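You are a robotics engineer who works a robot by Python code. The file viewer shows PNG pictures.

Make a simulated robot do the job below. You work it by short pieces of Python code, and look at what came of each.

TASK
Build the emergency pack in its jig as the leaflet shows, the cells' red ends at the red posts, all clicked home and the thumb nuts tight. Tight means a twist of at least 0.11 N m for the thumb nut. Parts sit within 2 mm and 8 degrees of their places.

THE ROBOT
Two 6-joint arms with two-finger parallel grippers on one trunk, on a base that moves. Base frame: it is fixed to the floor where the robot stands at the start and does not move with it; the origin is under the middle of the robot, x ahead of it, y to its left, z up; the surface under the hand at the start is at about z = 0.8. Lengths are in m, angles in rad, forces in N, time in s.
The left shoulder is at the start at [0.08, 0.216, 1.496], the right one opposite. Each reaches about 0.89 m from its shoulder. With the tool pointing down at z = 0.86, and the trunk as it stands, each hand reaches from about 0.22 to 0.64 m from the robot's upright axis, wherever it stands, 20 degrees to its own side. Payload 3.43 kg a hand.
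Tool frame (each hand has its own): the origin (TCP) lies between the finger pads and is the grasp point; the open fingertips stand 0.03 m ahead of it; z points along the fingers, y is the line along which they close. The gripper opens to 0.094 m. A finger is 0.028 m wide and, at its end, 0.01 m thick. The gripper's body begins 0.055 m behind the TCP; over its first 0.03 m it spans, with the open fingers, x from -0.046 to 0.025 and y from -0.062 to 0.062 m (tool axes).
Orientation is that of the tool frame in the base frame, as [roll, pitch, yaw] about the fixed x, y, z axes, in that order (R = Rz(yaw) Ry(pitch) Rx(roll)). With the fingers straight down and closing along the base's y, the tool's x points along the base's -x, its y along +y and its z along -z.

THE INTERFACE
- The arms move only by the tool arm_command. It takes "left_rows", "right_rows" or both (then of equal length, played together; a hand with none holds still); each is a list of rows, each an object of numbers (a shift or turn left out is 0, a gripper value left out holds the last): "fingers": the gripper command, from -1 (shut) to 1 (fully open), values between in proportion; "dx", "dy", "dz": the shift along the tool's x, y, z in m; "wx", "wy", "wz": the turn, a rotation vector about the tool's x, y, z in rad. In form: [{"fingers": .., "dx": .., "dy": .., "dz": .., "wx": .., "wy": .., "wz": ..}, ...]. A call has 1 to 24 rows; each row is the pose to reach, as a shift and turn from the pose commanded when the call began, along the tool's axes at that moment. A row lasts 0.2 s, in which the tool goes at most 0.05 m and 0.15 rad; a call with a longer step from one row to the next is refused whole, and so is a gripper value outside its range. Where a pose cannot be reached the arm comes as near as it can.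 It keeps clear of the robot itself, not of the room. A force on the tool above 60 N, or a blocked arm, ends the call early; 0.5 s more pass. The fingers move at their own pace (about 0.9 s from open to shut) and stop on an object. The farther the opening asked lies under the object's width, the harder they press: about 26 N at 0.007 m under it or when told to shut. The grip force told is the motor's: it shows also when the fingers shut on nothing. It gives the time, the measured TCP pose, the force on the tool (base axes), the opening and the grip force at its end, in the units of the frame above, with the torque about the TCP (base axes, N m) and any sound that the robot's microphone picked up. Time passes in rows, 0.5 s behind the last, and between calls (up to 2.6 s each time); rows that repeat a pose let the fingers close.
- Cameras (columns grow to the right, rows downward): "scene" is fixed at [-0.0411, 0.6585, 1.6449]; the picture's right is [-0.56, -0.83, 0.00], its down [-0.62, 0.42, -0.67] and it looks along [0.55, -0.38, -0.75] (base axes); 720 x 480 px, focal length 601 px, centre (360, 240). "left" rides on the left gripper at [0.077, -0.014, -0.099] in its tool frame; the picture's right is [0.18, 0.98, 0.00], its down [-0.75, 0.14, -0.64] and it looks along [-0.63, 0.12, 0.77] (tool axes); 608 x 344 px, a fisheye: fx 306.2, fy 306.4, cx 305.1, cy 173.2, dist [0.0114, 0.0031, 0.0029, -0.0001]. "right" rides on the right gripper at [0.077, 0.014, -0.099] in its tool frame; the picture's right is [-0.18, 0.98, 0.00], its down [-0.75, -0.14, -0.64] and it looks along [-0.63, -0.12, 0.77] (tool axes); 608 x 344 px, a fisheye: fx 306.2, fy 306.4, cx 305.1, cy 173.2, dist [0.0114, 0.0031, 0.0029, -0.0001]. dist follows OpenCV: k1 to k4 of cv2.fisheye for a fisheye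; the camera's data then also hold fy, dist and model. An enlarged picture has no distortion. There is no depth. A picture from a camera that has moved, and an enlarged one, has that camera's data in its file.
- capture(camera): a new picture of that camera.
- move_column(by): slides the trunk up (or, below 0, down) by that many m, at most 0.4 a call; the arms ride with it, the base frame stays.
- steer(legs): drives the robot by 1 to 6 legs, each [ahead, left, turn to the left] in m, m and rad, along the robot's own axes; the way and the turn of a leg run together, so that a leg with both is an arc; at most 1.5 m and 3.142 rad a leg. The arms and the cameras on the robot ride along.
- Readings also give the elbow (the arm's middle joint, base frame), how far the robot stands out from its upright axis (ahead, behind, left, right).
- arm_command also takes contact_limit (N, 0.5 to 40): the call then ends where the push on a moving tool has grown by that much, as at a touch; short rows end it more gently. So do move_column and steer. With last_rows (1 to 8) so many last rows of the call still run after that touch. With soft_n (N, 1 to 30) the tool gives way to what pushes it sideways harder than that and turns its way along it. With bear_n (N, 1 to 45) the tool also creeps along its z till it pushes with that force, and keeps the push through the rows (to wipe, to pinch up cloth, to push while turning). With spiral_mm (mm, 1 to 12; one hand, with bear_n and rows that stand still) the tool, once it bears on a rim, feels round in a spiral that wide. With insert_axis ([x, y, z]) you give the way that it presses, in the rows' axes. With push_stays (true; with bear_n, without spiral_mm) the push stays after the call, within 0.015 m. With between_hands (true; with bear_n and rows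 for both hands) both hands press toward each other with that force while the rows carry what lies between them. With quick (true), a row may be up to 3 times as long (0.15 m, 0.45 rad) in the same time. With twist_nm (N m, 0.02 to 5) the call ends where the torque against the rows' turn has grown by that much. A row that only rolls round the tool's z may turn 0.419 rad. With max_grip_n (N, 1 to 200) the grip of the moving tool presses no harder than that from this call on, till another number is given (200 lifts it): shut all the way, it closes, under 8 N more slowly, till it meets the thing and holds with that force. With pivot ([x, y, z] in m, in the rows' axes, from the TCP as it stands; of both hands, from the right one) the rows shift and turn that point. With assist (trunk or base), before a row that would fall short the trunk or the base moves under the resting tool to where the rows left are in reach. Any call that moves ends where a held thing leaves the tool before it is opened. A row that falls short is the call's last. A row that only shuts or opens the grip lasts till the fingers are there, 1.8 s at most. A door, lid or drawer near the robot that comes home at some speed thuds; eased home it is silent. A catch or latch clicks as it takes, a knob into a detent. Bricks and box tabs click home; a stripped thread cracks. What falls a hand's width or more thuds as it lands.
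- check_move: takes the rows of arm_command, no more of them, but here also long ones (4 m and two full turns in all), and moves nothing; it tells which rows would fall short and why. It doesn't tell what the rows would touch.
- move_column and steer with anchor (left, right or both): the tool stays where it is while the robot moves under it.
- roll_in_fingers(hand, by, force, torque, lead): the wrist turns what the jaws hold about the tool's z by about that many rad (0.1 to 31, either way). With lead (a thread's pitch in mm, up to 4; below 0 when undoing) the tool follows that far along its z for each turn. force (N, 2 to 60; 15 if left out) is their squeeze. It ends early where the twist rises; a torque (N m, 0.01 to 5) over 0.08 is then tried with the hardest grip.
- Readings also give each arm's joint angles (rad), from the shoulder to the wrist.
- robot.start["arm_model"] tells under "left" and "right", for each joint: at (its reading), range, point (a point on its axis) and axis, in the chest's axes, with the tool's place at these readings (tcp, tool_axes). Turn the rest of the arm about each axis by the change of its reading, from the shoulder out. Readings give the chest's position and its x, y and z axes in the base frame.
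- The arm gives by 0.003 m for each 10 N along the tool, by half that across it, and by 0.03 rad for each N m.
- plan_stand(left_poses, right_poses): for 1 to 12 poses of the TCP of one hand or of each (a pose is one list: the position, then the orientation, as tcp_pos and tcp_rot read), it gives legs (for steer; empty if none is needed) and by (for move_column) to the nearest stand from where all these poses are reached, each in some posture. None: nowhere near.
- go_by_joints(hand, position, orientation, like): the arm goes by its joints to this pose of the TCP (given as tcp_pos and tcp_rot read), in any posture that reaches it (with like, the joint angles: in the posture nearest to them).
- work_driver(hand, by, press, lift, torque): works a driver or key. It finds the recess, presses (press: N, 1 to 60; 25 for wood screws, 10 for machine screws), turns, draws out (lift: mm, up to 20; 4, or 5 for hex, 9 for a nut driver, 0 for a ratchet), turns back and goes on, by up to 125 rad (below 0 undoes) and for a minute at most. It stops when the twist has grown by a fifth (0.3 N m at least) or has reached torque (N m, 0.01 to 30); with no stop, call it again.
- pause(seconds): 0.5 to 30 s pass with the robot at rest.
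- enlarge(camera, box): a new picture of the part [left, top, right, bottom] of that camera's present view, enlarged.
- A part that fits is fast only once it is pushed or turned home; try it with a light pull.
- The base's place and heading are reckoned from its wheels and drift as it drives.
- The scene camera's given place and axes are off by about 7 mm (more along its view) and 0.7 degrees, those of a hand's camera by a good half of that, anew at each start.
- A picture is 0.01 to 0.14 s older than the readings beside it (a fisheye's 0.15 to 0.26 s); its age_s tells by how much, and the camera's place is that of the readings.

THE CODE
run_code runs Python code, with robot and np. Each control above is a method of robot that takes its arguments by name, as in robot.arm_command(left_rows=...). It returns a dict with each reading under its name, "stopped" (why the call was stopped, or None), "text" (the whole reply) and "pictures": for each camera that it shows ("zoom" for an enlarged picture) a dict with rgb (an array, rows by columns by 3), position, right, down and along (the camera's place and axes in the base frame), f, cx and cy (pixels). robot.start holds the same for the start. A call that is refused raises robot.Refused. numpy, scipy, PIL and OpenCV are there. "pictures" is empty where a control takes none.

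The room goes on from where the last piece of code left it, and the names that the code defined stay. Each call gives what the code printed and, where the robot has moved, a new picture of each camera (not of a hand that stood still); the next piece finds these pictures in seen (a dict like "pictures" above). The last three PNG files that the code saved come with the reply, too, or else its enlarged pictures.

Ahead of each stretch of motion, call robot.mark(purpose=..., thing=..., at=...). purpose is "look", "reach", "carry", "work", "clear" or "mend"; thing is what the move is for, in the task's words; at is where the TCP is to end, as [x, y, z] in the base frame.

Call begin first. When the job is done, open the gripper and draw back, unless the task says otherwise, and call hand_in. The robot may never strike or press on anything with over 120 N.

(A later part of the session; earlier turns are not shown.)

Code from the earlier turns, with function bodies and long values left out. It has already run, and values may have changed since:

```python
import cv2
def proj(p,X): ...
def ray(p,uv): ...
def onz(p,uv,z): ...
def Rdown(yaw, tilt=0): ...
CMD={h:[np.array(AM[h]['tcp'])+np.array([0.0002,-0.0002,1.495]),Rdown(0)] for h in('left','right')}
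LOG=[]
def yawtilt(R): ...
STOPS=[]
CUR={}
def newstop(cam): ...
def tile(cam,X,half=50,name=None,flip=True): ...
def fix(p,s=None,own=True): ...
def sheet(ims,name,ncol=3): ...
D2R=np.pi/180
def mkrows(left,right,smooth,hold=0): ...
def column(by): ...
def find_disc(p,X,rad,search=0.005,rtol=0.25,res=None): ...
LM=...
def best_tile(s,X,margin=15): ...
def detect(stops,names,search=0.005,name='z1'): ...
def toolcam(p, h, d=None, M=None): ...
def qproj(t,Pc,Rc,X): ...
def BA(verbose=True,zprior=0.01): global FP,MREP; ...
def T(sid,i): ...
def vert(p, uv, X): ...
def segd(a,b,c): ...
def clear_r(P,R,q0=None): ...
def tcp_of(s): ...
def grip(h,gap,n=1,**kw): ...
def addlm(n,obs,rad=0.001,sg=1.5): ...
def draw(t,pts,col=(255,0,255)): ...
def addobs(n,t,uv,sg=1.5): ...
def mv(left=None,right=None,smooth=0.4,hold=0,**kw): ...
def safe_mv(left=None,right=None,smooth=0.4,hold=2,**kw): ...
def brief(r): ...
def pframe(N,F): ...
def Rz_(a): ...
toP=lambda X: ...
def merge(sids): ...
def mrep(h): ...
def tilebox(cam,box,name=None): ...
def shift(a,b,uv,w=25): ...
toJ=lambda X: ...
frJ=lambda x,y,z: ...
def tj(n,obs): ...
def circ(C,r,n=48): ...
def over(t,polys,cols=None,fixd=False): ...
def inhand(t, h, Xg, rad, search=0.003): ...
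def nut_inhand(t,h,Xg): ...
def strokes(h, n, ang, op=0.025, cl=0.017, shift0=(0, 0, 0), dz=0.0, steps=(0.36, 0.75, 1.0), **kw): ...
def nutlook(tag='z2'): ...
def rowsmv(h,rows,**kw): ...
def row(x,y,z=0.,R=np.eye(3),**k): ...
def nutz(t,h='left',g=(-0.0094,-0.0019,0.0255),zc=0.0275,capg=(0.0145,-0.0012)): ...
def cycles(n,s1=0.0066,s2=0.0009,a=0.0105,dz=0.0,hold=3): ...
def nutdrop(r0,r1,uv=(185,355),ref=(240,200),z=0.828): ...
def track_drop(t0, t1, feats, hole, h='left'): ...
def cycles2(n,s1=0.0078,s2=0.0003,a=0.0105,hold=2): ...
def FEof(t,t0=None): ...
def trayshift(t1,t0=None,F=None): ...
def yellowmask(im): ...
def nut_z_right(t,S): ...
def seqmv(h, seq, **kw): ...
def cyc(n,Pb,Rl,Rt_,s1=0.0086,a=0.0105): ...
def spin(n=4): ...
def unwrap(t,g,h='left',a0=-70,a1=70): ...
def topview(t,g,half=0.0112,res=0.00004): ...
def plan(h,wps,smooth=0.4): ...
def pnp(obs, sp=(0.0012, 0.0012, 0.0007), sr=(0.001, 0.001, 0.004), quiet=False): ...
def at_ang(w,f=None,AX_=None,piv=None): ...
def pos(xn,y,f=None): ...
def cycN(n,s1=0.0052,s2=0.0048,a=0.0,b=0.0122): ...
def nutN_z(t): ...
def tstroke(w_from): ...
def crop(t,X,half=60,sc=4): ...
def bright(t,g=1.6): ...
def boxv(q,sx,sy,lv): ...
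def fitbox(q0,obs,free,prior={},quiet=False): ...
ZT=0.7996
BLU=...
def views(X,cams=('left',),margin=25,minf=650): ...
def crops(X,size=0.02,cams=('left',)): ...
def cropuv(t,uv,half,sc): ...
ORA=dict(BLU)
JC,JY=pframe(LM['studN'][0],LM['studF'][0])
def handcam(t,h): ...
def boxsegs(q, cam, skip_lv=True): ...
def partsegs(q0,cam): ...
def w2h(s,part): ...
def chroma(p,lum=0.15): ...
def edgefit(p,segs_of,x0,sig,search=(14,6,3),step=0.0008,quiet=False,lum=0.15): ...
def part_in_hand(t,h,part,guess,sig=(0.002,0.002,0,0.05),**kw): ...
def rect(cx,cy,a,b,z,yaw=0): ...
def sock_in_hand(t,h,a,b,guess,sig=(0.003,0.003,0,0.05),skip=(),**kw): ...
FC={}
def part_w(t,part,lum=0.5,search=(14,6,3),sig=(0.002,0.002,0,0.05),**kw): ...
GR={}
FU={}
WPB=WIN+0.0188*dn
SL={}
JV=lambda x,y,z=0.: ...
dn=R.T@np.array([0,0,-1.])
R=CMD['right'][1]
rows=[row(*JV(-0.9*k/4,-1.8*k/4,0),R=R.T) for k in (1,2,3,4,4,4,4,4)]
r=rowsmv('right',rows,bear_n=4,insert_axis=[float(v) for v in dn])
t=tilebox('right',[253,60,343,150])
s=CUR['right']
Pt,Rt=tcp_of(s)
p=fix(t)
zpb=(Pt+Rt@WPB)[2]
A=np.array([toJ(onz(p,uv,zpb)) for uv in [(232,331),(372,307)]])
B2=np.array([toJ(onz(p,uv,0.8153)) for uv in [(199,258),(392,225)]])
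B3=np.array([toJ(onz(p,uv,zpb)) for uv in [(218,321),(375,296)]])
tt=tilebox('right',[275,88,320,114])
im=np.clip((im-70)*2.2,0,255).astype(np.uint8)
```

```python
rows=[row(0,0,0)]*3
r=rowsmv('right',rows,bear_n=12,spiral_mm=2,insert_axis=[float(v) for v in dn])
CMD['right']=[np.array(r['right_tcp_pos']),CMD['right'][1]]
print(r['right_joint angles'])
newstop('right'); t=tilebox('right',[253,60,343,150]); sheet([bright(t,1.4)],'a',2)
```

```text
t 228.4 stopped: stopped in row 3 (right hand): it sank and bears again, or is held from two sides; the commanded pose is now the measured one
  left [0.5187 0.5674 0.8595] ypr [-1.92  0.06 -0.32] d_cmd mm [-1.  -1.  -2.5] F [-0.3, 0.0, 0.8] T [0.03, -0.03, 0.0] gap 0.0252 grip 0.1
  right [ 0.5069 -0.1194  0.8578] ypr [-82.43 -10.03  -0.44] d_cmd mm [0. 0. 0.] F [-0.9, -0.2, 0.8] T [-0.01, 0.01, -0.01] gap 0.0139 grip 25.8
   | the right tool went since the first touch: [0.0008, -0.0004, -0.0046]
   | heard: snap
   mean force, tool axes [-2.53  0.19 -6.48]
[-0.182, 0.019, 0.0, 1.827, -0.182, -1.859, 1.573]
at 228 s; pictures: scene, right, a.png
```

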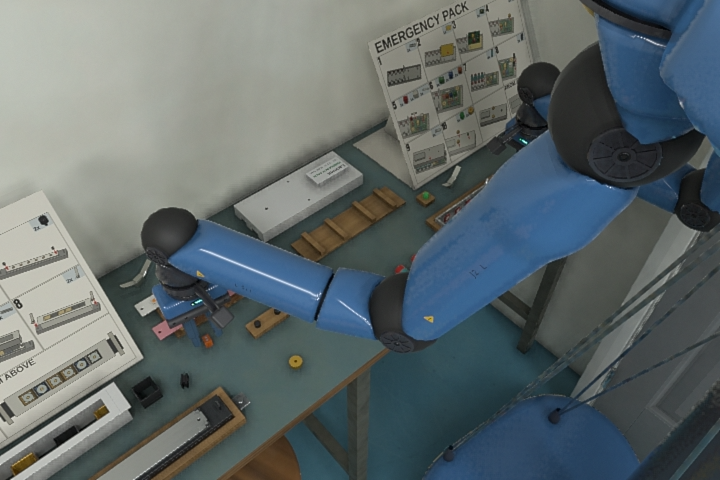

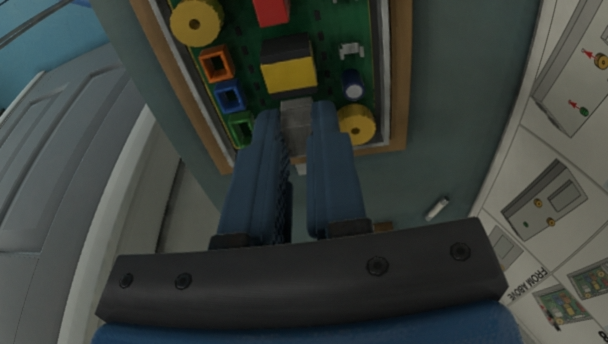

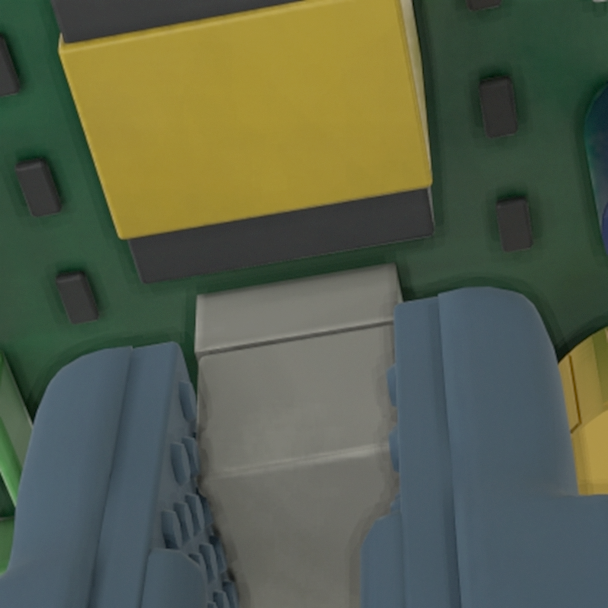

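```python
FC['w2']=tile('right',frJ(29.5,5,821),half=22); 
SL['w2_f']=tile('right',frJ(25,-60,815),half=25)
GR['w3']=tile('right',np.array([0.612,-0.305,0.808]),half=20)
print([k for k in LM][:200])
def big(t,X,half=90,sc=3,g=1.4): return bright(crop(t,X,half,sc),g)
print([ (k,v['stop']) for k,v in FC.items()])
sheet([cv2.resize(bright(FC['r1a'],1.4)[190:390,210:410],None,fx=3,fy=3,interpolation=cv2.INTER_CUBIC),cv2.resize(bright(FC['r1b'],1.4)[180:380,210:410],None,fx=3,fy=3,interpolation=cv2.INTER_CUBIC),cv2.resize(bright(FC['w'],1.4)[185:385,200:400],None,fx=3,fy=3,interpolation=cv2.INTER_CUBIC),bright(FC['w2'],1.4)],'a',2)
```

```text
['nutA', 'nutB', 'nutC', 'nutD', 'shN', 'shF', 'pcbN', 'pcbF', 'covP', 'covN', 'covF', 'pink', 'white', 'pink2', 'white2', 'led2', 'led3', 'led4', 'led5', 'led6', 'led1', 'soR', 'soL', 'blu1', 'blu2', 'studN', 'pilN', 'studF', 'h1', 'h1b', 'h2b', 'h1c', 'tr0', 'tr1', 'tr2', 'tr3', 'pipe', 'grnFL', 'grnFR', 'oraFL', 'oraFR', 'pilF', 'p1', 'p2', 'nutA2', 'jgFR', 'jbFR', 'jwFR', 'jwFL', 'cap', 'wallNR']
[('r1a', 63), ('r1b', 63), ('r1c', 63), ('w', 69), ('w2', 74)]
at 228 s; pictures: a.png
```

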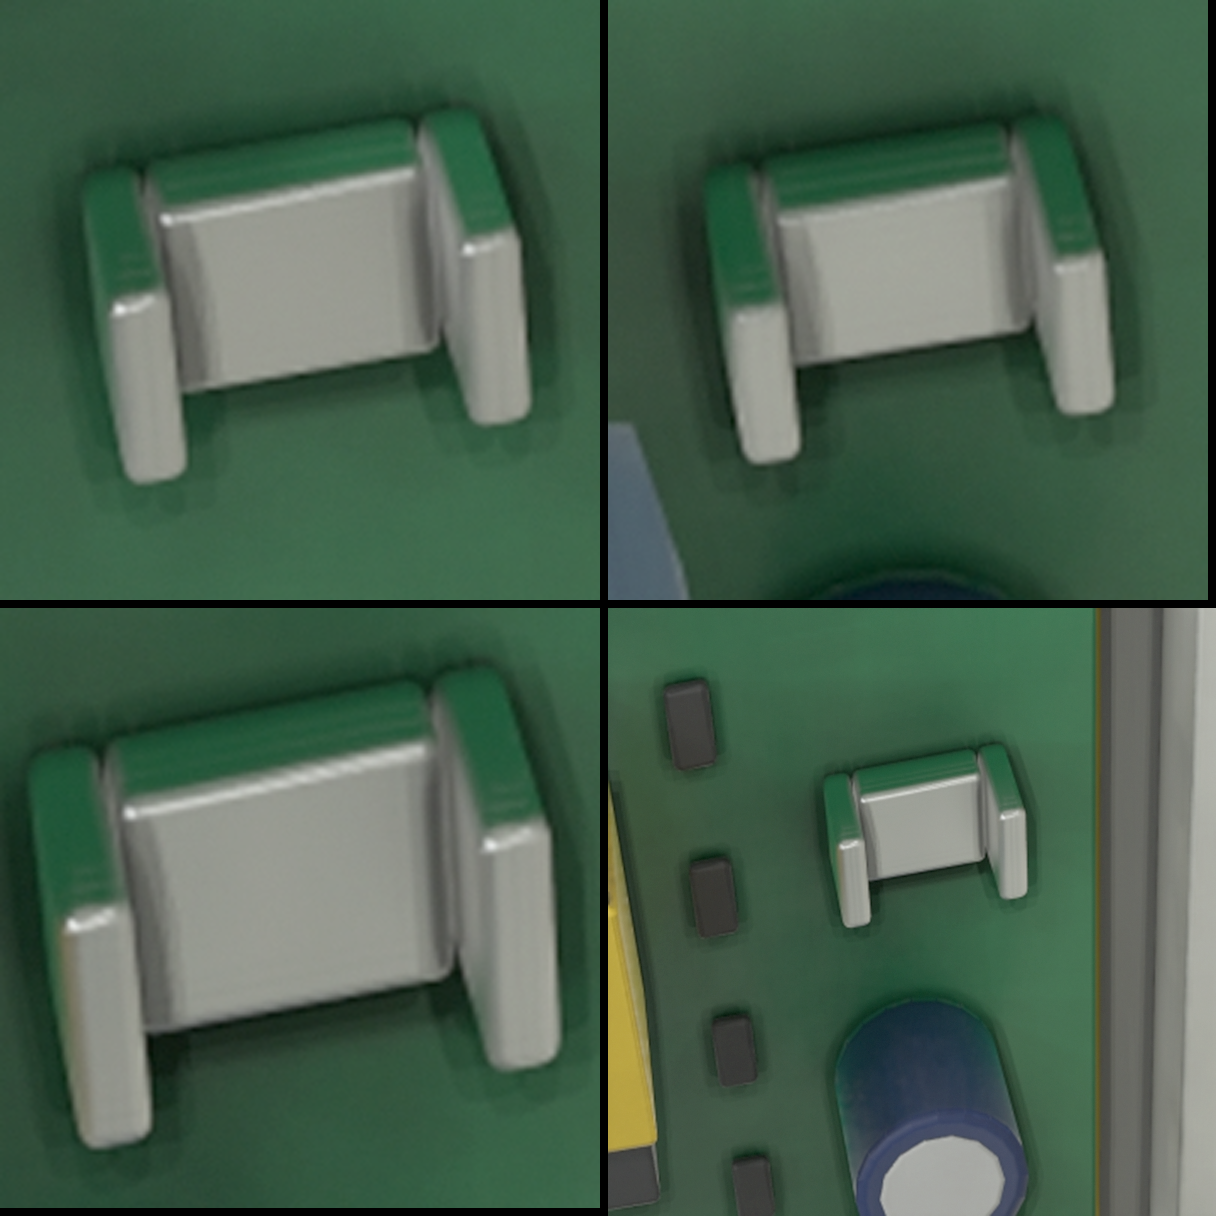

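```python
def sub(uv,x0,y0,sc=3,ox=0,oy=0): return (x0+(uv[0]-ox+0.5)/sc-0.5,y0+(uv[1]-oy+0.5)/sc-0.5)
def height(p,foot,top,z0):
    F=onz(p,foot,z0)
    zs=np.linspace(z0,z0+0.05,1001); e=[np.linalg.norm(proj(p,np.array([F[0],F[1],z]))-top) for z in zs]; k=np.argmin(e)
    return F,zs[k],e[k]
D={'r1a':dict(o=(210,190,3,0,0),footL=(83,176),topL=(108,302),backL=(126,484),inL=(165,290),inR=(458,240),footR=(474,108),topR=(518,228),backR=(531,418),bf=(150,165),bt=(160,212),bb=(182,393)),
   'r1b':dict(o=(210,180,3,608,0),footL=(704,170),topL=(729,311),backL=(745,465),inL=(782,303),inR=(1054,258),footR=(1064,116),topR=(1103,250),backR=(1114,408),bf=(765,160),bt=(778,212),bb=(797,367)),
   'w':dict(o=(200,185,3,0,608),footL=(28,755),topL=(62,917),backL=(84,1149),inL=(130,903),inR=(478,832),footR=(505,665),topR=(547,818),backR=(562,1060),bf=(108,741),bt=(122,807),bb=(145,1034))}
for k,d in D.items():
    p=fix(FC[k]); g=lambda n: np.array(sub(d[n],*d['o']))
    F,z1,e1=height(p,g('footL'),g('topL'),0.8153); F2,z2,e2=height(p,g('footR'),g('topR'),0.8153); F3,z3,e3=height(p,g('bf'),g('bt'),0.8153)
    z=(z1+z2)/2
    print(k,'top',z1,z2,'base',z3,[ (n,toJ(onz(p,g(n),z))[:2].tolist()) for n in('topL','inL','inR','topR','backL','backR')])
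# fuse
for k,ends in (('w',[((692,1057),(733,1096)),((1022,766),(1071,813))]),):
    p=fix(FU[k]); E=[np.array([onz(p,(u-608,v-608),0.8026) for u,v in e]) for e in ends]; print(E, [np.linalg.norm(e[0]-e[1]) for e in E]); a,b=E[0].mean(0),E[1].mean(0); print((a+b)/2,np.linalg.norm(a-b),np.degrees(np.arctan2(*(b-a)[1::-1])))
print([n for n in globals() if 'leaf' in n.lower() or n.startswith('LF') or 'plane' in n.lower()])
```

```text
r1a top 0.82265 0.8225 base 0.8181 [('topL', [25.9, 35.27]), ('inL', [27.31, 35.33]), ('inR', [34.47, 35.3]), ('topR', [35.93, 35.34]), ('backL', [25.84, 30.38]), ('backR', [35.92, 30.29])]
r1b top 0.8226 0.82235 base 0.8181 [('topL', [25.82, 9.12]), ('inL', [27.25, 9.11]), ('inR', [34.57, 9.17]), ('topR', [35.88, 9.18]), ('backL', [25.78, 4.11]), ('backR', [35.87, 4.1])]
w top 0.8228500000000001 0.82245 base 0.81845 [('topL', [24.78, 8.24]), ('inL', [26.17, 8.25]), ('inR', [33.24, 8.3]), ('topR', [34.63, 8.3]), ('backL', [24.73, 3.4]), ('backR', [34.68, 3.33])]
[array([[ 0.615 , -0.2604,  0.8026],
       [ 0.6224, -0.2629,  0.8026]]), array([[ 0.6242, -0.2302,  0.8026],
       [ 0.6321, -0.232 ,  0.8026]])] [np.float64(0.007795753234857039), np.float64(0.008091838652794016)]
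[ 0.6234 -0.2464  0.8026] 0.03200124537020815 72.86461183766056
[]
at 228 s; pictures: none, as the robot has not moved
```

```python
s66=STOPS[FU['w']['stop']]; p=fix(s66['raw'],s66)
A=onz(p,(464,176),ZT); B=onz(p,(571,0),ZT); print(A,B)
sc=[s for s in STOPS if s['cam']=='scene'][-1]; ps=fix(sc['raw'],sc); 
now=newstop('scene'); ps=fix(now['raw'],now)
C=onz(ps,(417,190),ZT); print('scene foot left',C)
u=(C-A); u/=np.linalg.norm(u); n=np.array([u[1],-u[0],0]); print('dir',np.degrees(np.arctan2(u[1],u[0])),n)
best=min(((np.linalg.norm(proj(ps,C+L*(np.sin(a)*n+np.cos(a)*np.array([0,0,1])))-(368,43)),a,L) for a in np.radians(np.arange(0,45,0.5)) for L in np.arange(0.1,0.4,0.002)))
print(best[0],np.degrees(best[1]),best[2])
LFA,LFn,LFa=A,n,best[1]
def leafd(X): return -((X-LFA)@(np.cos(LFa)*LFn-np.sin(LFa)*np.array([0,0,1])))
def body(P,R): return [np.array(P)+R@np.array(v) for v in [(-0.046,0.066,-0.055),(-0.046,-0.066,-0.055),(0.028,0.066,-0.055),(0.028,-0.066,-0.055),(0.1,0.034,-0.1),(0.1,-0.006,-0.1),(0.014,0.02,0.03),(-0.014,0.02,0.03)]]
# fuse with axis 3.5 mm over the table
fe=[]
for k,ends in (('w',[((692,1057),(733,1096)),((1022,766),(1071,813))]),):
    p=fix(FU[k]); E=[np.array([onz(p,(u_-608,v-608),ZT+0.0035) for u_,v in e]).mean(0) for e in ends]; FUSE2=(E[0]+E[1])/2; print(FUSE2,np.linalg.norm(E[0]-E[1]))
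    d=(E[1]-E[0]); d/=np.linalg.norm(d); vw=FUSE2-p['position']; vw/=np.linalg.norm(vw); m=np.cross(d,vw); m/=np.linalg.norm(m); print('dia',0.0079*abs(m@np.array([d[1],-d[0],0])))
fy=72.9*D2R; Rf=Rdown(fy-np.pi,20*D2R); ax=np.array([np.cos(fy),np.sin(fy),0])
FUSE3=np.array([0.6228,-0.2470,ZT+0.0035])
corner=FUSE3+0.0053*ax+[0,0,-0.003]; Pf=corner-Rf@np.array([0.014,0,0.030]); print(Pf)
print([round(leafd(b),3) for b in body(Pf,Rf)],clear_r(Pf,Rf))
Rpl=Rdown(JY-np.pi/2,20*D2R); Ppl=frJ(30.5,24.5,818.65)-Rpl@np.array([0.014,0,0.030]); print(Ppl,clear_r(Ppl,Rpl),clear_r(Ppl+[0,0,0.03],Rpl))
```

```text
[ 0.6831 -0.3494  0.7996] [ 0.6596 -0.1943  0.7996]
scene foot left [0.6312 0.0586 0.7996]
dir 97.2497899901613 [0.992  0.1262 0.    ]
0.3976374836048489 29.999999999999996 0.30400000000000016
[ 0.623  -0.2463  0.8031] 0.03188515717683312
dia 0.005898485358156866
[ 0.6235 -0.2447  0.8331]
[np.float64(0.047), np.float64(0.151), np.float64(0.009), np.float64(0.114), np.float64(0.014), np.float64(0.045), np.float64(0.023), np.float64(0.037)] {'ikerr': np.float64(0.0), 'q': array([ 0.06,  0.41,  0.  ,  1.2 , -0.34, -1.68,  1.79]), 'fore': np.float64(0.145), 'elbow': np.float64(0.145), 'wrist_wall': np.float64(0.19), 'body_wall': np.float64(0.078), 'body_frame': np.float64(0.283)}
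[ 0.5305 -0.0705  0.8516] {'ikerr': np.float64(0.0), 'q': array([-0.38,  0.13,  0.  ,  1.65, -0.35, -1.85,  1.73]), 'fore': np.float64(0.183), 'elbow': np.float64(0.183), 'wrist_wall': np.float64(0.38), 'body_wall': np.float64(0.287), 'body_frame': np.float64(0.273)} {'ikerr': np.float64(0.0), 'q': array([-0.38,  0.14,  0.  ,  1.73, -0.36, -1.93,  1.7 ]), 'fore': np.float64(0.183), 'elbow': np.float64(0.183), 'wrist_wall': np.float64(0.38), 'body_wall': np.float64(0.287), 'body_frame': np.float64(0.273)}
at 228 s; pictures: none, as the robot has not moved
```

```python
FUSE3=np.array([0.6228,-0.2470,ZT+0.003])
corner=FUSE3+0.0053*ax+[0,0,-0.0025]; Pf=corner-Rf@np.array([0.014,0,0.030])
Ph=Pf+[0,0,0.016]
P,R=CMD['right']
robot.mark(purpose='clear',thing='white relay',at=[float(P[0]),float(P[1]),0.878])
r=grip('right',0.0187)
robot.mark(purpose='reach',thing='fuse',at=[float(v) for v in Pf])
wp=[dict(P=P+[0,0,0.018],R=R,v=0.08),dict(P=np.array([0.565,-0.195,0.880]),R=Rdown(-95*D2R,16*D2R),v=0.18),dict(P=Ph+[-0.008,0.003,0.012],R=Rf,v=0.15),dict(P=Ph,R=Rf,v=0.07)]
seqs,a=mkrows(None,wp,0.4,0); print([round(min(leafd(b) for b in body(p_,R_)),3) for p_,R_,f in seqs['right']])
r=safe_mv(right=wp)
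t=tile('right',FUSE3,half=55); 
def cylo(C,ax,L,rad,cam):
    vw=C-cam; m=np.cross(ax,vw); m/=np.linalg.norm(m)
    return np.array([C+sx*L/2*ax+sy*rad*m for sx,sy in[(-1,-1),(-1,1),(1,1),(1,-1),(-1,-1)]])
sheet([bright(t,1.3),over(t,[cylo(FUSE3,ax,0.032,0.003,fix(t)['position'])])],'a',2)
```

```text
t 228.9 stopped: None
  left [0.5184 0.5674 0.8599] ypr [-1.92 -0.06 -0.32] d_cmd mm [-1.3 -1.  -2.1] F [0.1, 0.2, 0.3] T [0.0, -0.04, 0.02] gap 0.0252 grip 0.2
  right [ 0.5058 -0.1187  0.8582] ypr [-82.43  -9.97  -0.26] d_cmd mm [-1.1  0.7  0.4] F [-0.9, -0.2, 0.1] T [-0.05, 0.0, 0.03] gap 0.018 grip 0.0
[np.float64(0.124), np.float64(0.126), np.float64(0.119), np.float64(0.103), np.float64(0.085), np.float64(0.066), np.float64(0.046), np.float64(0.029), np.float64(0.02), np.float64(0.017)]
t 231.4 stopped: None
  left [0.5187 0.5673 0.8595] ypr [-1.92  0.06 -0.32] d_cmd mm [-1.  -1.1 -2.5] F [-0.4, 0.6, 0.7] T [0.0, -0.01, 0.01] gap 0.0252 grip 0.2
  right [ 0.6247 -0.2439  0.8487] ypr [-107.06  -20.23    0.03] d_cmd mm [ 1.2  0.8 -0.4] F [0.7, -0.3, 0.3] T [0.01, -0.01, 0.0] gap 0.0182 grip 0.1
at 231 s; pictures: scene, right, a.png
```

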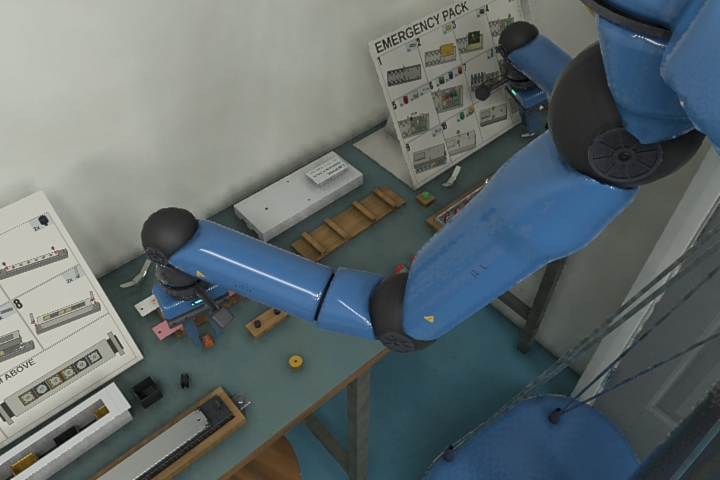

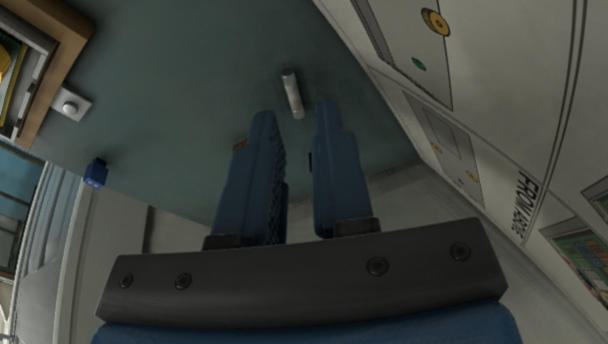

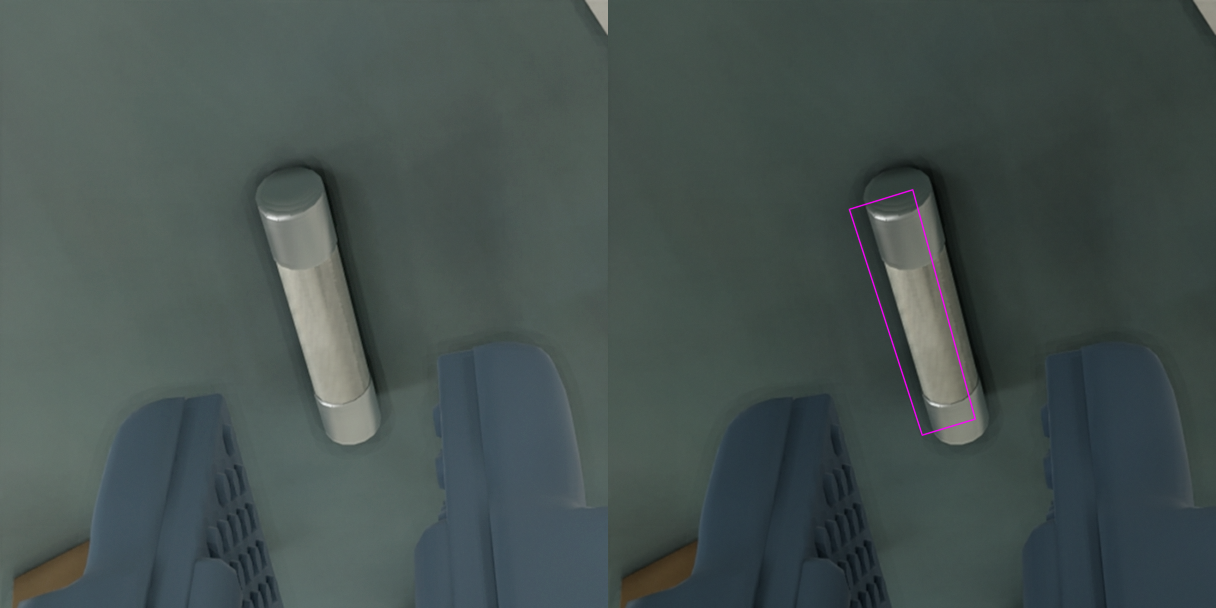

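```python
s=CUR['right']; Pt,Rt=tcp_of(s); p=fix(t); print(Pt,yawtilt(Rt))
e1=onz(p,(290,190),ZT+0.003); e2=onz(p,(353,423),ZT+0.003); c=(e1+e2)/2; d=e1-e2
print(e1,e2,c,np.linalg.norm(d),np.degrees(np.arctan2(d[1],d[0])))
w=[onz(p,uv,ZT+0.003) for uv in[(256,199),(324,182)]]; print('dia',np.linalg.norm(w[0]-w[1]))
Rl=Rz_(fy); cor=Pt+Rt@np.array([0.014,0,0.030]); print('fuse centre - corner (along axis, across, up)',Rl.T@(c-cor)*1000)
# finger corners as seen
q=toolcam(t,'right')
for uv,y in(((219,394),-0.0091-0.0005),((439,358),0.0091+0.0005)):
    o=q['position']; dr=ray(q,uv); dr=dr[1] if isinstance(dr,tuple) else dr
    print([np.round((o+dr*(z-o[2])/dr[2])*1000,1) for z in(0.028,0.030,0.032)])
GR['f']=tilebox('right',[290,140,330,180]); BL={}; BL['f']=tilebox('right',[75,152,115,192])
sheet([bright(GR['f'],2),bright(BL['f'],2)],'a',2)
```

```text
[ 0.627  -0.2432  0.8497] [-106.9686  -20.164    -0.0269]
[ 0.6294 -0.2316  0.8026] [ 0.6196 -0.2625  0.8026] [ 0.6245 -0.247   0.8026] 0.032414947041996114 72.34819171263361
dia 0.006405100815288664
fuse centre - corner (along axis, across, up) [ -7.221    1.2541 -14.1015]
[array([14.8, -9.8, 28. ]), array([ 13.8, -10.3,  30. ]), array([ 12.8, -10.7,  32. ])]
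[array([14.7, 10.1, 28. ]), array([13.7, 10. , 30. ]), array([12.7,  9.9, 32. ])]
at 231 s; pictures: a.png
```

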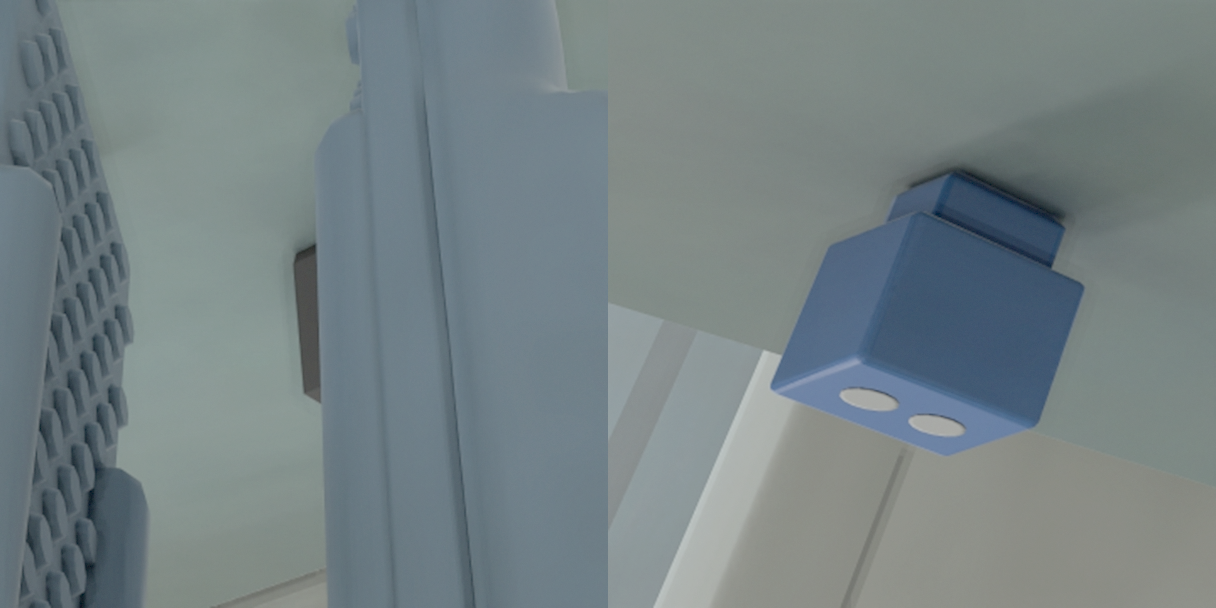

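```python
R=CMD['right'][1]
sh=Rl@np.array([-0.0012,0.0012,0])
rows=[row(*(sh*min(1,k/3)+[0,0,-z/1000]),R=R.T) for k,z in enumerate([4,8,11.5,13.5,15,16,17,18,19,20],1)]
r=rowsmv('right',rows,contact_limit=2.5)
CMD['right'][1]=R
newstop('right'); t=tilebox('right',[240,60,350,170]); sheet([bright(t,1.4)],'a',2)
```

```text
t 233.7 stopped: stopped in row 9 (right hand): the force on the tool changed by as much as was asked; the commanded pose now lies on the row's line, as far along as the tool got
  left [0.5187 0.5673 0.8595] ypr [-1.92  0.06 -0.32] d_cmd mm [-1.  -1.1 -2.5] F [0.1, 0.1, 0.8] T [0.03, 0.0, 0.01] gap 0.0252 grip 0.1
  right [ 0.6223 -0.2453  0.8334] ypr [-106.95  -20.23    0.03] d_cmd mm [0. 0. 0.] F [-0.1, 0.0, 1.2] T [0.03, -0.01, -0.02] gap 0.0182 grip 0.1
at 234 s; pictures: scene, right, a.png
```

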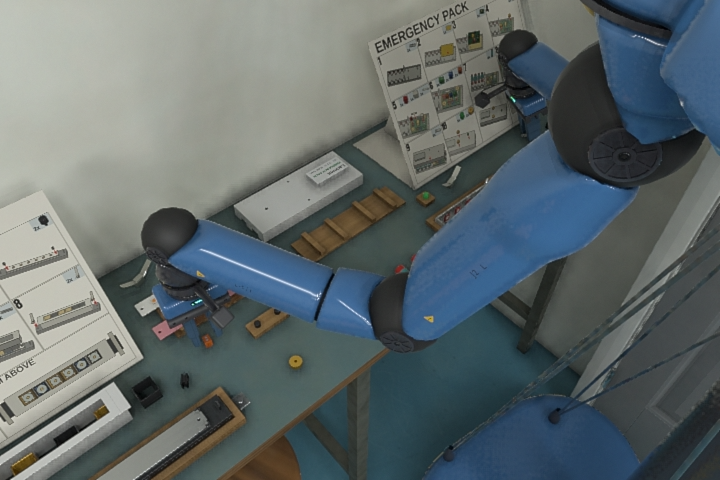

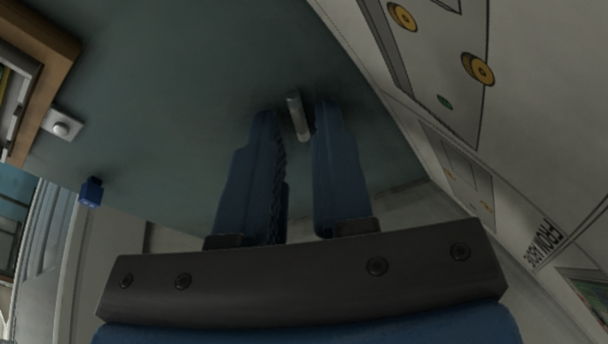

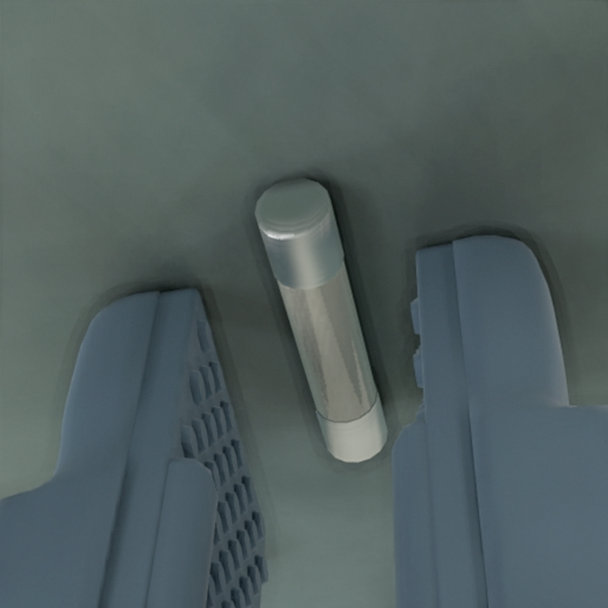

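```python
def fuse_rel(t,uv1,uv2,dz=0.003):
    # fuse ends relative to the finger corner, level frame; fuse axis dz over the corner
    q=toolcam(t,'right'); Rr=Rdown(np.pi,20*D2R); c0=Rr@np.array([0.014,0,0.030]); q=dict(q)
    for k in('position','right','down','along'): q[k]=Rr@q[k]
    q['position']=q['position']-c0
    a,b=onz(q,uv1,dz),onz(q,uv2,dz); print(a*1000,b*1000,'centre',(a+b)/2*1000,'len',np.linalg.norm(a-b)*1000); return (a+b)/2
fuse_rel(t,(292,205),(356,440))
r=grip('right',0,max_grip_n=16)
newstop('right'); t=tilebox('right',[240,60,350,170]); sheet([bright(t,1.4)],'a',2)
```

```text
[10.7266 -0.9155  3.    ] [-21.7367  -0.4588   3.    ] centre [-5.5051 -0.6872  3.    ] len 32.466440751140055
t 235.5 stopped: None
  left [0.5186 0.5673 0.8596] ypr [-1.92  0.06 -0.32] d_cmd mm [-1.1 -1.1 -2.4] F [1.3, 0.0, -0.4] T [-0.01, 0.02, -0.02] gap 0.0252 grip 0.1
  right [ 0.6222 -0.2458  0.8334] ypr [-106.95  -20.23    0.03] d_cmd mm [-0.1 -0.5  0. ] F [-0.6, 0.9, 1.5] T [0.0, 0.0, -0.01] gap 0.0053 grip 15.7
at 236 s; pictures: scene, right, a.png
```

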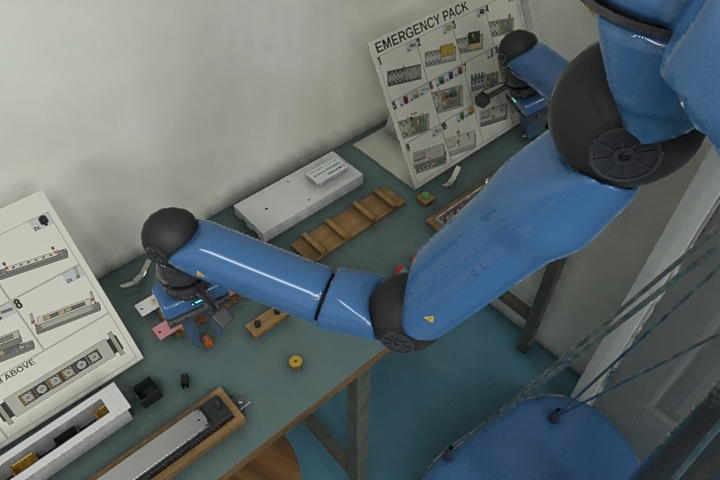

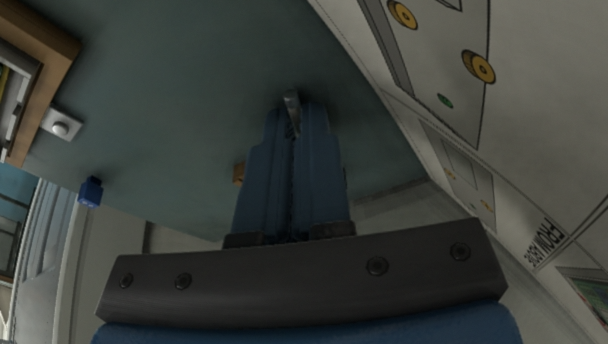

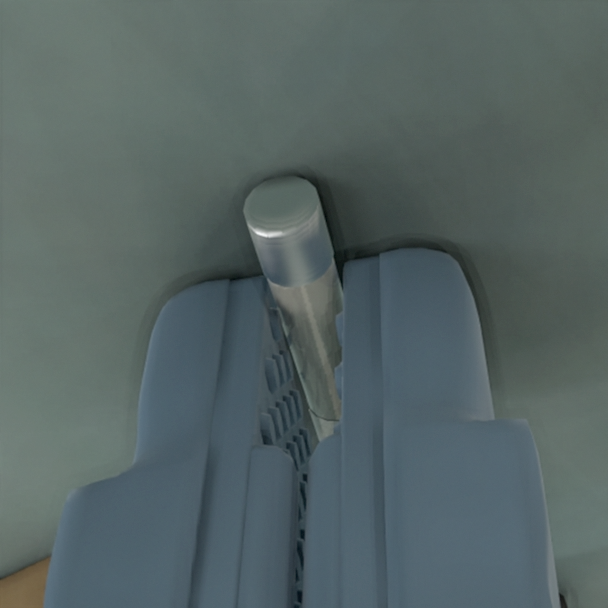

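```python
P,R=CMD['right']
Rpl=Rdown(JY-np.pi/2,20*D2R)
FIN=np.array([0.014,0,0.030])+Rpl.T@(JV(0,-5.5,3))   # fuse centre in the tool frame
Sf=frJ(30.4,19.3,821.2); Ph=Sf+[0,0,0.013]-Rpl@FIN; print(Ph,FIN)
robot.mark(purpose='carry',thing='fuse',at=[float(v) for v in Ph-[0,0,0.013]])
wp=[dict(P=P+[-0.003,0.001,0.03],R=R,v=0.08),dict(P=np.array([0.580,-0.19,0.882]),R=Rdown(-98*D2R,20*D2R),v=0.15),dict(P=Ph+[0,-0.004,0.012],R=Rpl,v=0.15),dict(P=Ph,R=Rpl,v=0.06)]
seqs,a=mkrows(None,wp,0.4,0); print([(round(min(leafd(b) for b in body(p_,R_)),3),toJ(p_+R_@FIN).round(0).tolist()) for p_,R_,f in seqs['right']])
r=safe_mv(right=wp)
t=tilebox('right',[235,40,345,150])
cl=[rect(30.87+sx*4.3,y,0.72,2.5,822.6) for sx in(-1,1) for y in(32.8,6.6)]
sheet([bright(t,1.4),over(t,cl)],'a',2)
```

```text
[ 0.5304 -0.0702  0.8642] [ 0.0078 -0.      0.0291]
[(np.float64(0.013), [97.0, -166.0, 807.0]), (np.float64(0.019), [96.0, -165.0, 818.0]), (np.float64(0.03), [92.0, -159.0, 831.0]), (np.float64(0.044), [82.0, -140.0, 841.0]), (np.float64(0.06), [69.0, -116.0, 848.0]), (np.float64(0.072), [59.0, -90.0, 851.0]), (np.float64(0.08), [51.0, -63.0, 850.0]), (np.float64(0.088), [44.0, -35.0, 849.0]), (np.float64(0.096), [36.0, -8.0, 847.0]), (np.float64(0.1), [31.0, 11.0, 843.0]), (np.float64(0.098), [30.0, 18.0, 837.0]), (np.float64(0.097), [30.0, 19.0, 834.0])]
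t 238.4 stopped: None
  left [0.5187 0.5673 0.8595] ypr [-1.92  0.06 -0.32] d_cmd mm [-1.  -1.1 -2.5] F [-0.2, -0.2, 0.1] T [-0.02, -0.03, 0.01] gap 0.0252 grip 0.0
  right [ 0.5289 -0.0704  0.8649] ypr [-82.65 -20.34   0.15] d_cmd mm [-1.5 -0.2  0.7] F [-0.4, -0.3, 0.1] T [0.0, -0.01, 0.01] gap 0.0053 grip 15.2
at 238 s; pictures: scene, right, a.png
```

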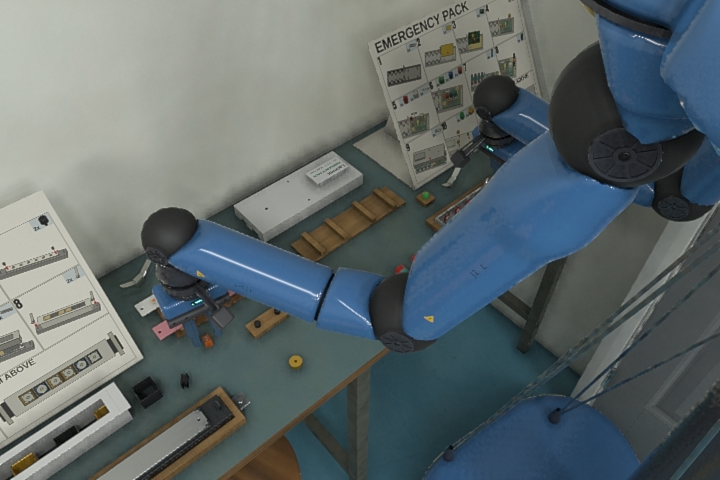

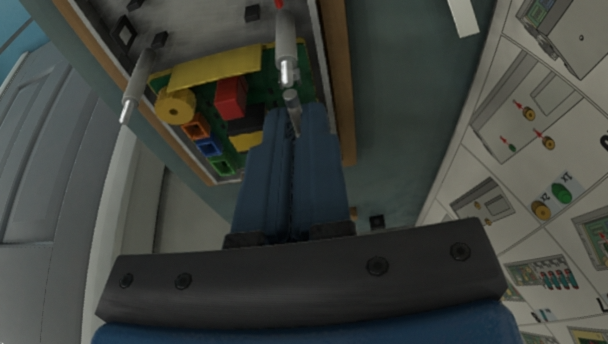

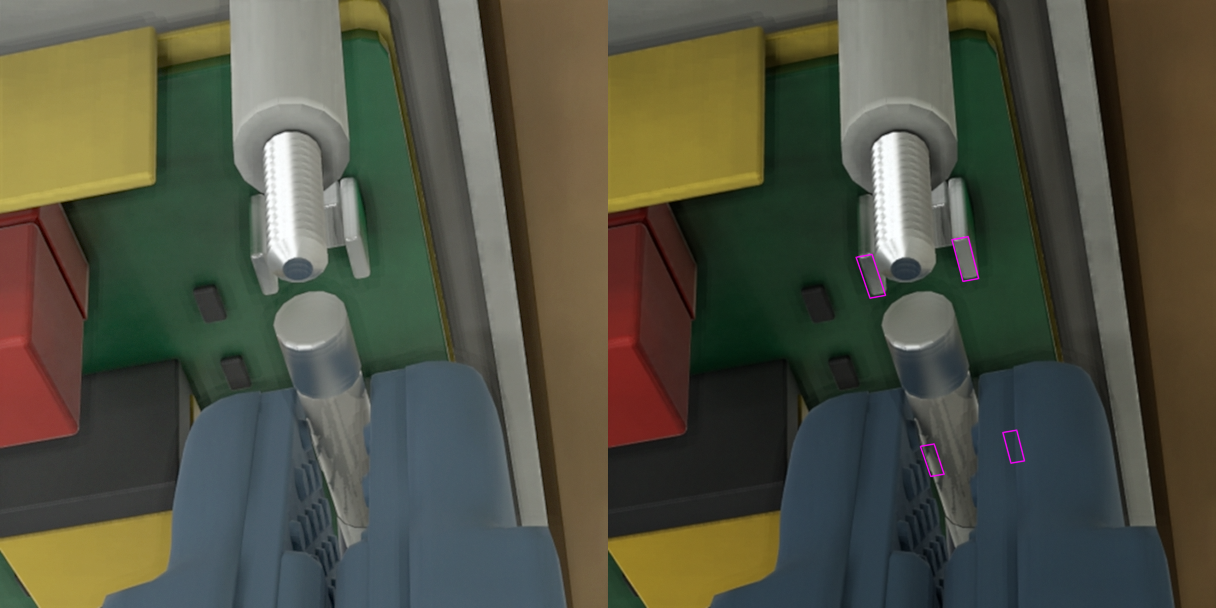

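```python
s=CUR['right']; Pt,Rt=tcp_of(s); p=fix(t); c=Pt+Rt@FIN; print(toJ(c),yawtilt(Rt))
print('front end',toJ(onz(p,(309,317),c[2])))
print('clip tops',[toJ(onz(p,uv,0.8226)) for uv in[(257,254),(270,293),(352,238),(363,277)]])
print('clip feet',[toJ(onz(p,uv,0.8153)) for uv in[(256,196),(348,179)]])
q=toolcam(t,'right'); print(proj(q,FIN+Rpl.T@JV(0,16.2,0)), proj(q,FIN+Rpl.T@JV(0,-10,3)))
```

```text
[ 31.25  20.19 832.72] [-82.7059 -20.2915   0.127 ]
front end [ 31.34  37.01 832.72]
clip tops [array([ 26.73,  35.42, 822.6 ]), array([ 26.73,  30.67, 822.6 ]), array([ 35.2 ,  35.26, 822.6 ]), array([ 35.29,  30.58, 822.6 ])]
clip feet [array([ 26.81,  35.41, 815.3 ]), array([ 35.26,  35.37, 815.3 ])]
[310.2797 321.5675] [368.9187 534.8109]
at 238 s; pictures: none, as the robot has not moved
```

```python
R=CMD['right'][1]
robot.mark(purpose='work',thing='fuse',at=[0.530,-0.0712,0.8512])
sh=JV(-0.3,-1.0,0)
rows=[row(*(sh*min(1,k/2)+[0,0,-z/1000]),R=R.T) for k,z in enumerate([3,6.5,9,11,12.5,14,15,16,17],1)]
r=rowsmv('right',rows,contact_limit=7)
CMD['right'][1]=R
newstop('right'); t=tilebox('right',[235,40,345,150])
sheet([bright(t,1.4),over(t,cl)],'a',2)
```

```text
t 240.4 stopped: stopped in row 7 (right hand): the force on the tool changed by as much as was asked; the commanded pose now lies on the row's line, as far along as the tool got
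  left [0.5185 0.5674 0.8596] ypr [-1.92  0.06 -0.32] d_cmd mm [-1.2 -1.  -2.4] F [1.3, 0.2, 0.7] T [-0.02, 0.0, -0.01] gap 0.0252 grip 0.1
  right [ 0.5302 -0.0715  0.8525] ypr [-82.65 -20.34   0.15] d_cmd mm [0. 0. 0.] F [-0.7, 0.1, 0.9] T [-0.02, 0.03, 0.02] gap 0.0053 grip 15.4
   | heard: snap
at 240 s; pictures: scene, right, a.png
```

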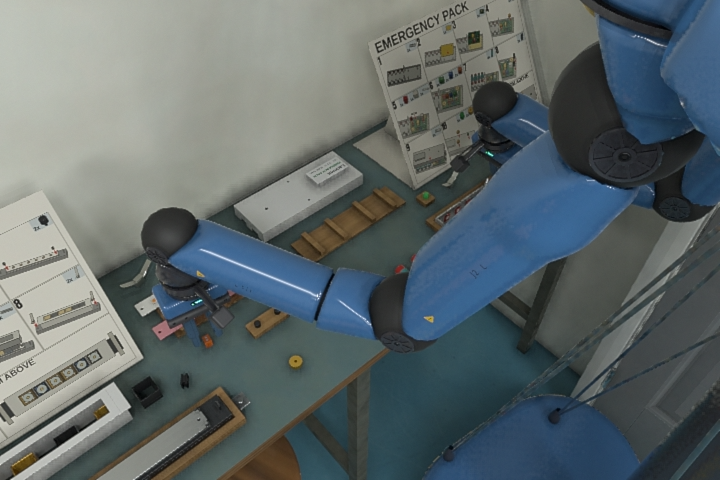

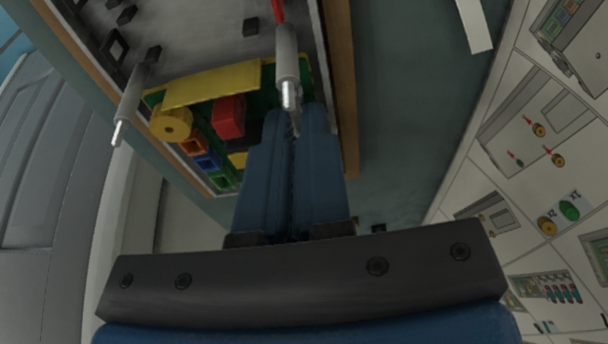

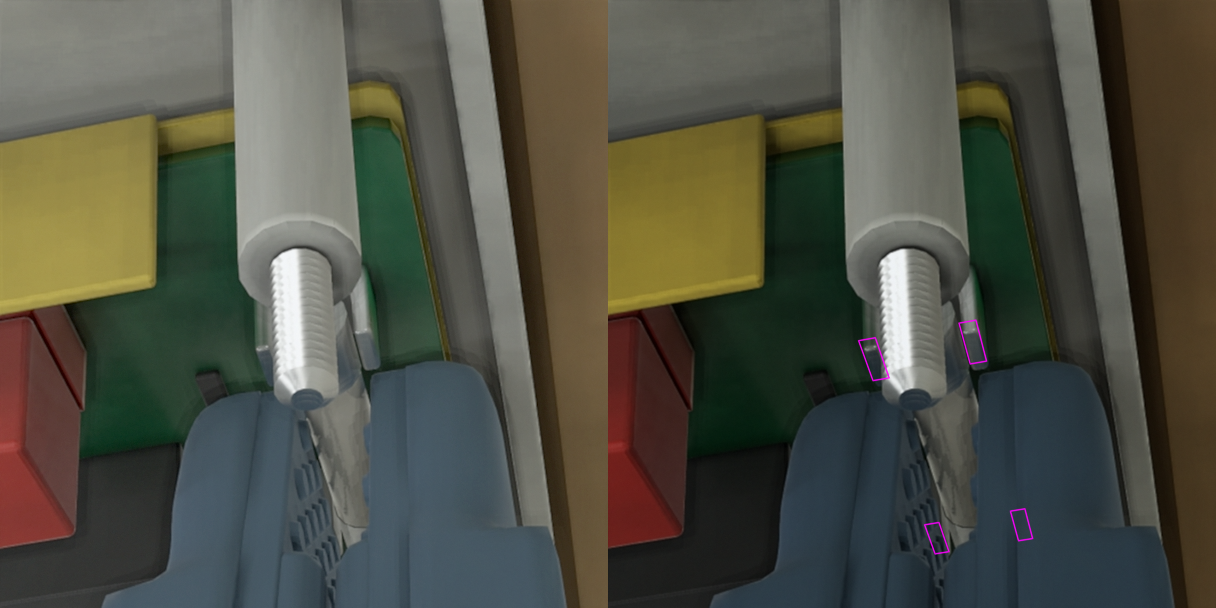

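```python
P,R=CMD['right']
Rb=Rdown(BLU['yaw']-np.pi/2); Pb=np.array([BLU['x'],BLU['y'],0.8184+0.024]); Ph=Pb+[0,0,0.016]
print(clear_r(Pb,Rb))
robot.mark(purpose='clear',thing='fuse',at=[float(P[0]),float(P[1]),0.878])
r=grip('right',0.0098,max_grip_n=200)
robot.mark(purpose='reach',thing='blue terminal',at=[float(v) for v in Pb])
wp=[dict(P=P+[0,0,0.028],R=R,v=0.08),dict(P=np.array([0.505,-0.14,0.884]),R=Rdown(-88*D2R,9*D2R),v=0.15,gap=0.025),dict(P=Ph+[0.002,0.010,0.012],R=Rb,v=0.15),dict(P=Ph,R=Rb,v=0.07)]
r=safe_mv(right=wp)
t=tile('right',np.array([BLU['x'],BLU['y'],0.812]),half=45)
x,fr,im=part_w(t,BLU,lum=0.15); Pt,Rt=tcp_of(CUR['right']); print('in tool',Rt.T@(x[:3]-Pt)*1000, 'yaw rel',x[3]/D2R-yawtilt(Rt)[0], Pt)
tl=STOPS[-1]; sl=newstop('left'); t2=tile('left',np.array([ORA['x'],ORA['y'],0.812]),half=45)
xo,fr,im2=part_w(t2,ORA,lum=0.15); Pl,Rl_=tcp_of(sl); print('orange in tool',Rl_.T@(xo[:3]-Pl)*1000, 'yaw rel',xo[3]/D2R-yawtilt(Rl_)[0], Pl)
sheet([im,im2],'a',2)
```

```text
{'ikerr': np.float64(0.0), 'q': array([ 0.24, -0.06,  0.  ,  1.88, -0.  , -1.82,  1.4 ]), 'fore': np.float64(0.112), 'elbow': np.float64(0.181), 'wrist_wall': np.float64(0.162), 'body_wall': np.float64(0.105), 'body_frame': np.float64(0.13)}
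t 241.4 stopped: None
  left [0.5186 0.5673 0.8596] ypr [-1.92  0.06 -0.32] d_cmd mm [-1.1 -1.1 -2.4] F [-0.2, 0.9, -0.1] T [-0.03, -0.04, 0.01] gap 0.0252 grip 0.1
  right [ 0.5293 -0.0708  0.8532] ypr [-82.65 -20.34   0.15] d_cmd mm [-0.9  0.7  0.7] F [0.2, 0.0, -0.3] T [0.0, -0.03, -0.01] gap 0.0103 grip 0.0
t 244.1 stopped: None
  left [0.5187 0.5673 0.8596] ypr [-1.92  0.06 -0.32] d_cmd mm [-1.  -1.1 -2.4] F [0.2, 0.3, -1.1] T [-0.01, 0.0, 0.01] gap 0.0252 grip 0.2
  right [ 0.4714 -0.2256  0.8588] ypr [-93.94  -0.11   0.32] d_cmd mm [0.6 1.1 0.4] F [0.0, 0.7, -0.6] T [0.0, 0.0, 0.02] gap 0.0252 grip 0.0
fit [ 470.63 -227.17  818.46] [-2.43] inliers 0.46
in tool [-1.5932 -1.2153 39.9316] yaw rel 91.55813368580456 [ 0.4717 -0.2257  0.8584]
fit [519.52 569.26 818.46] [-90.13] inliers 0.91
orange in tool [-0.2706  1.0458 41.0017] yaw rel -88.28046660100316 [0.5193 0.5683 0.8595]
at 244 s; pictures: scene, right, a.png
```

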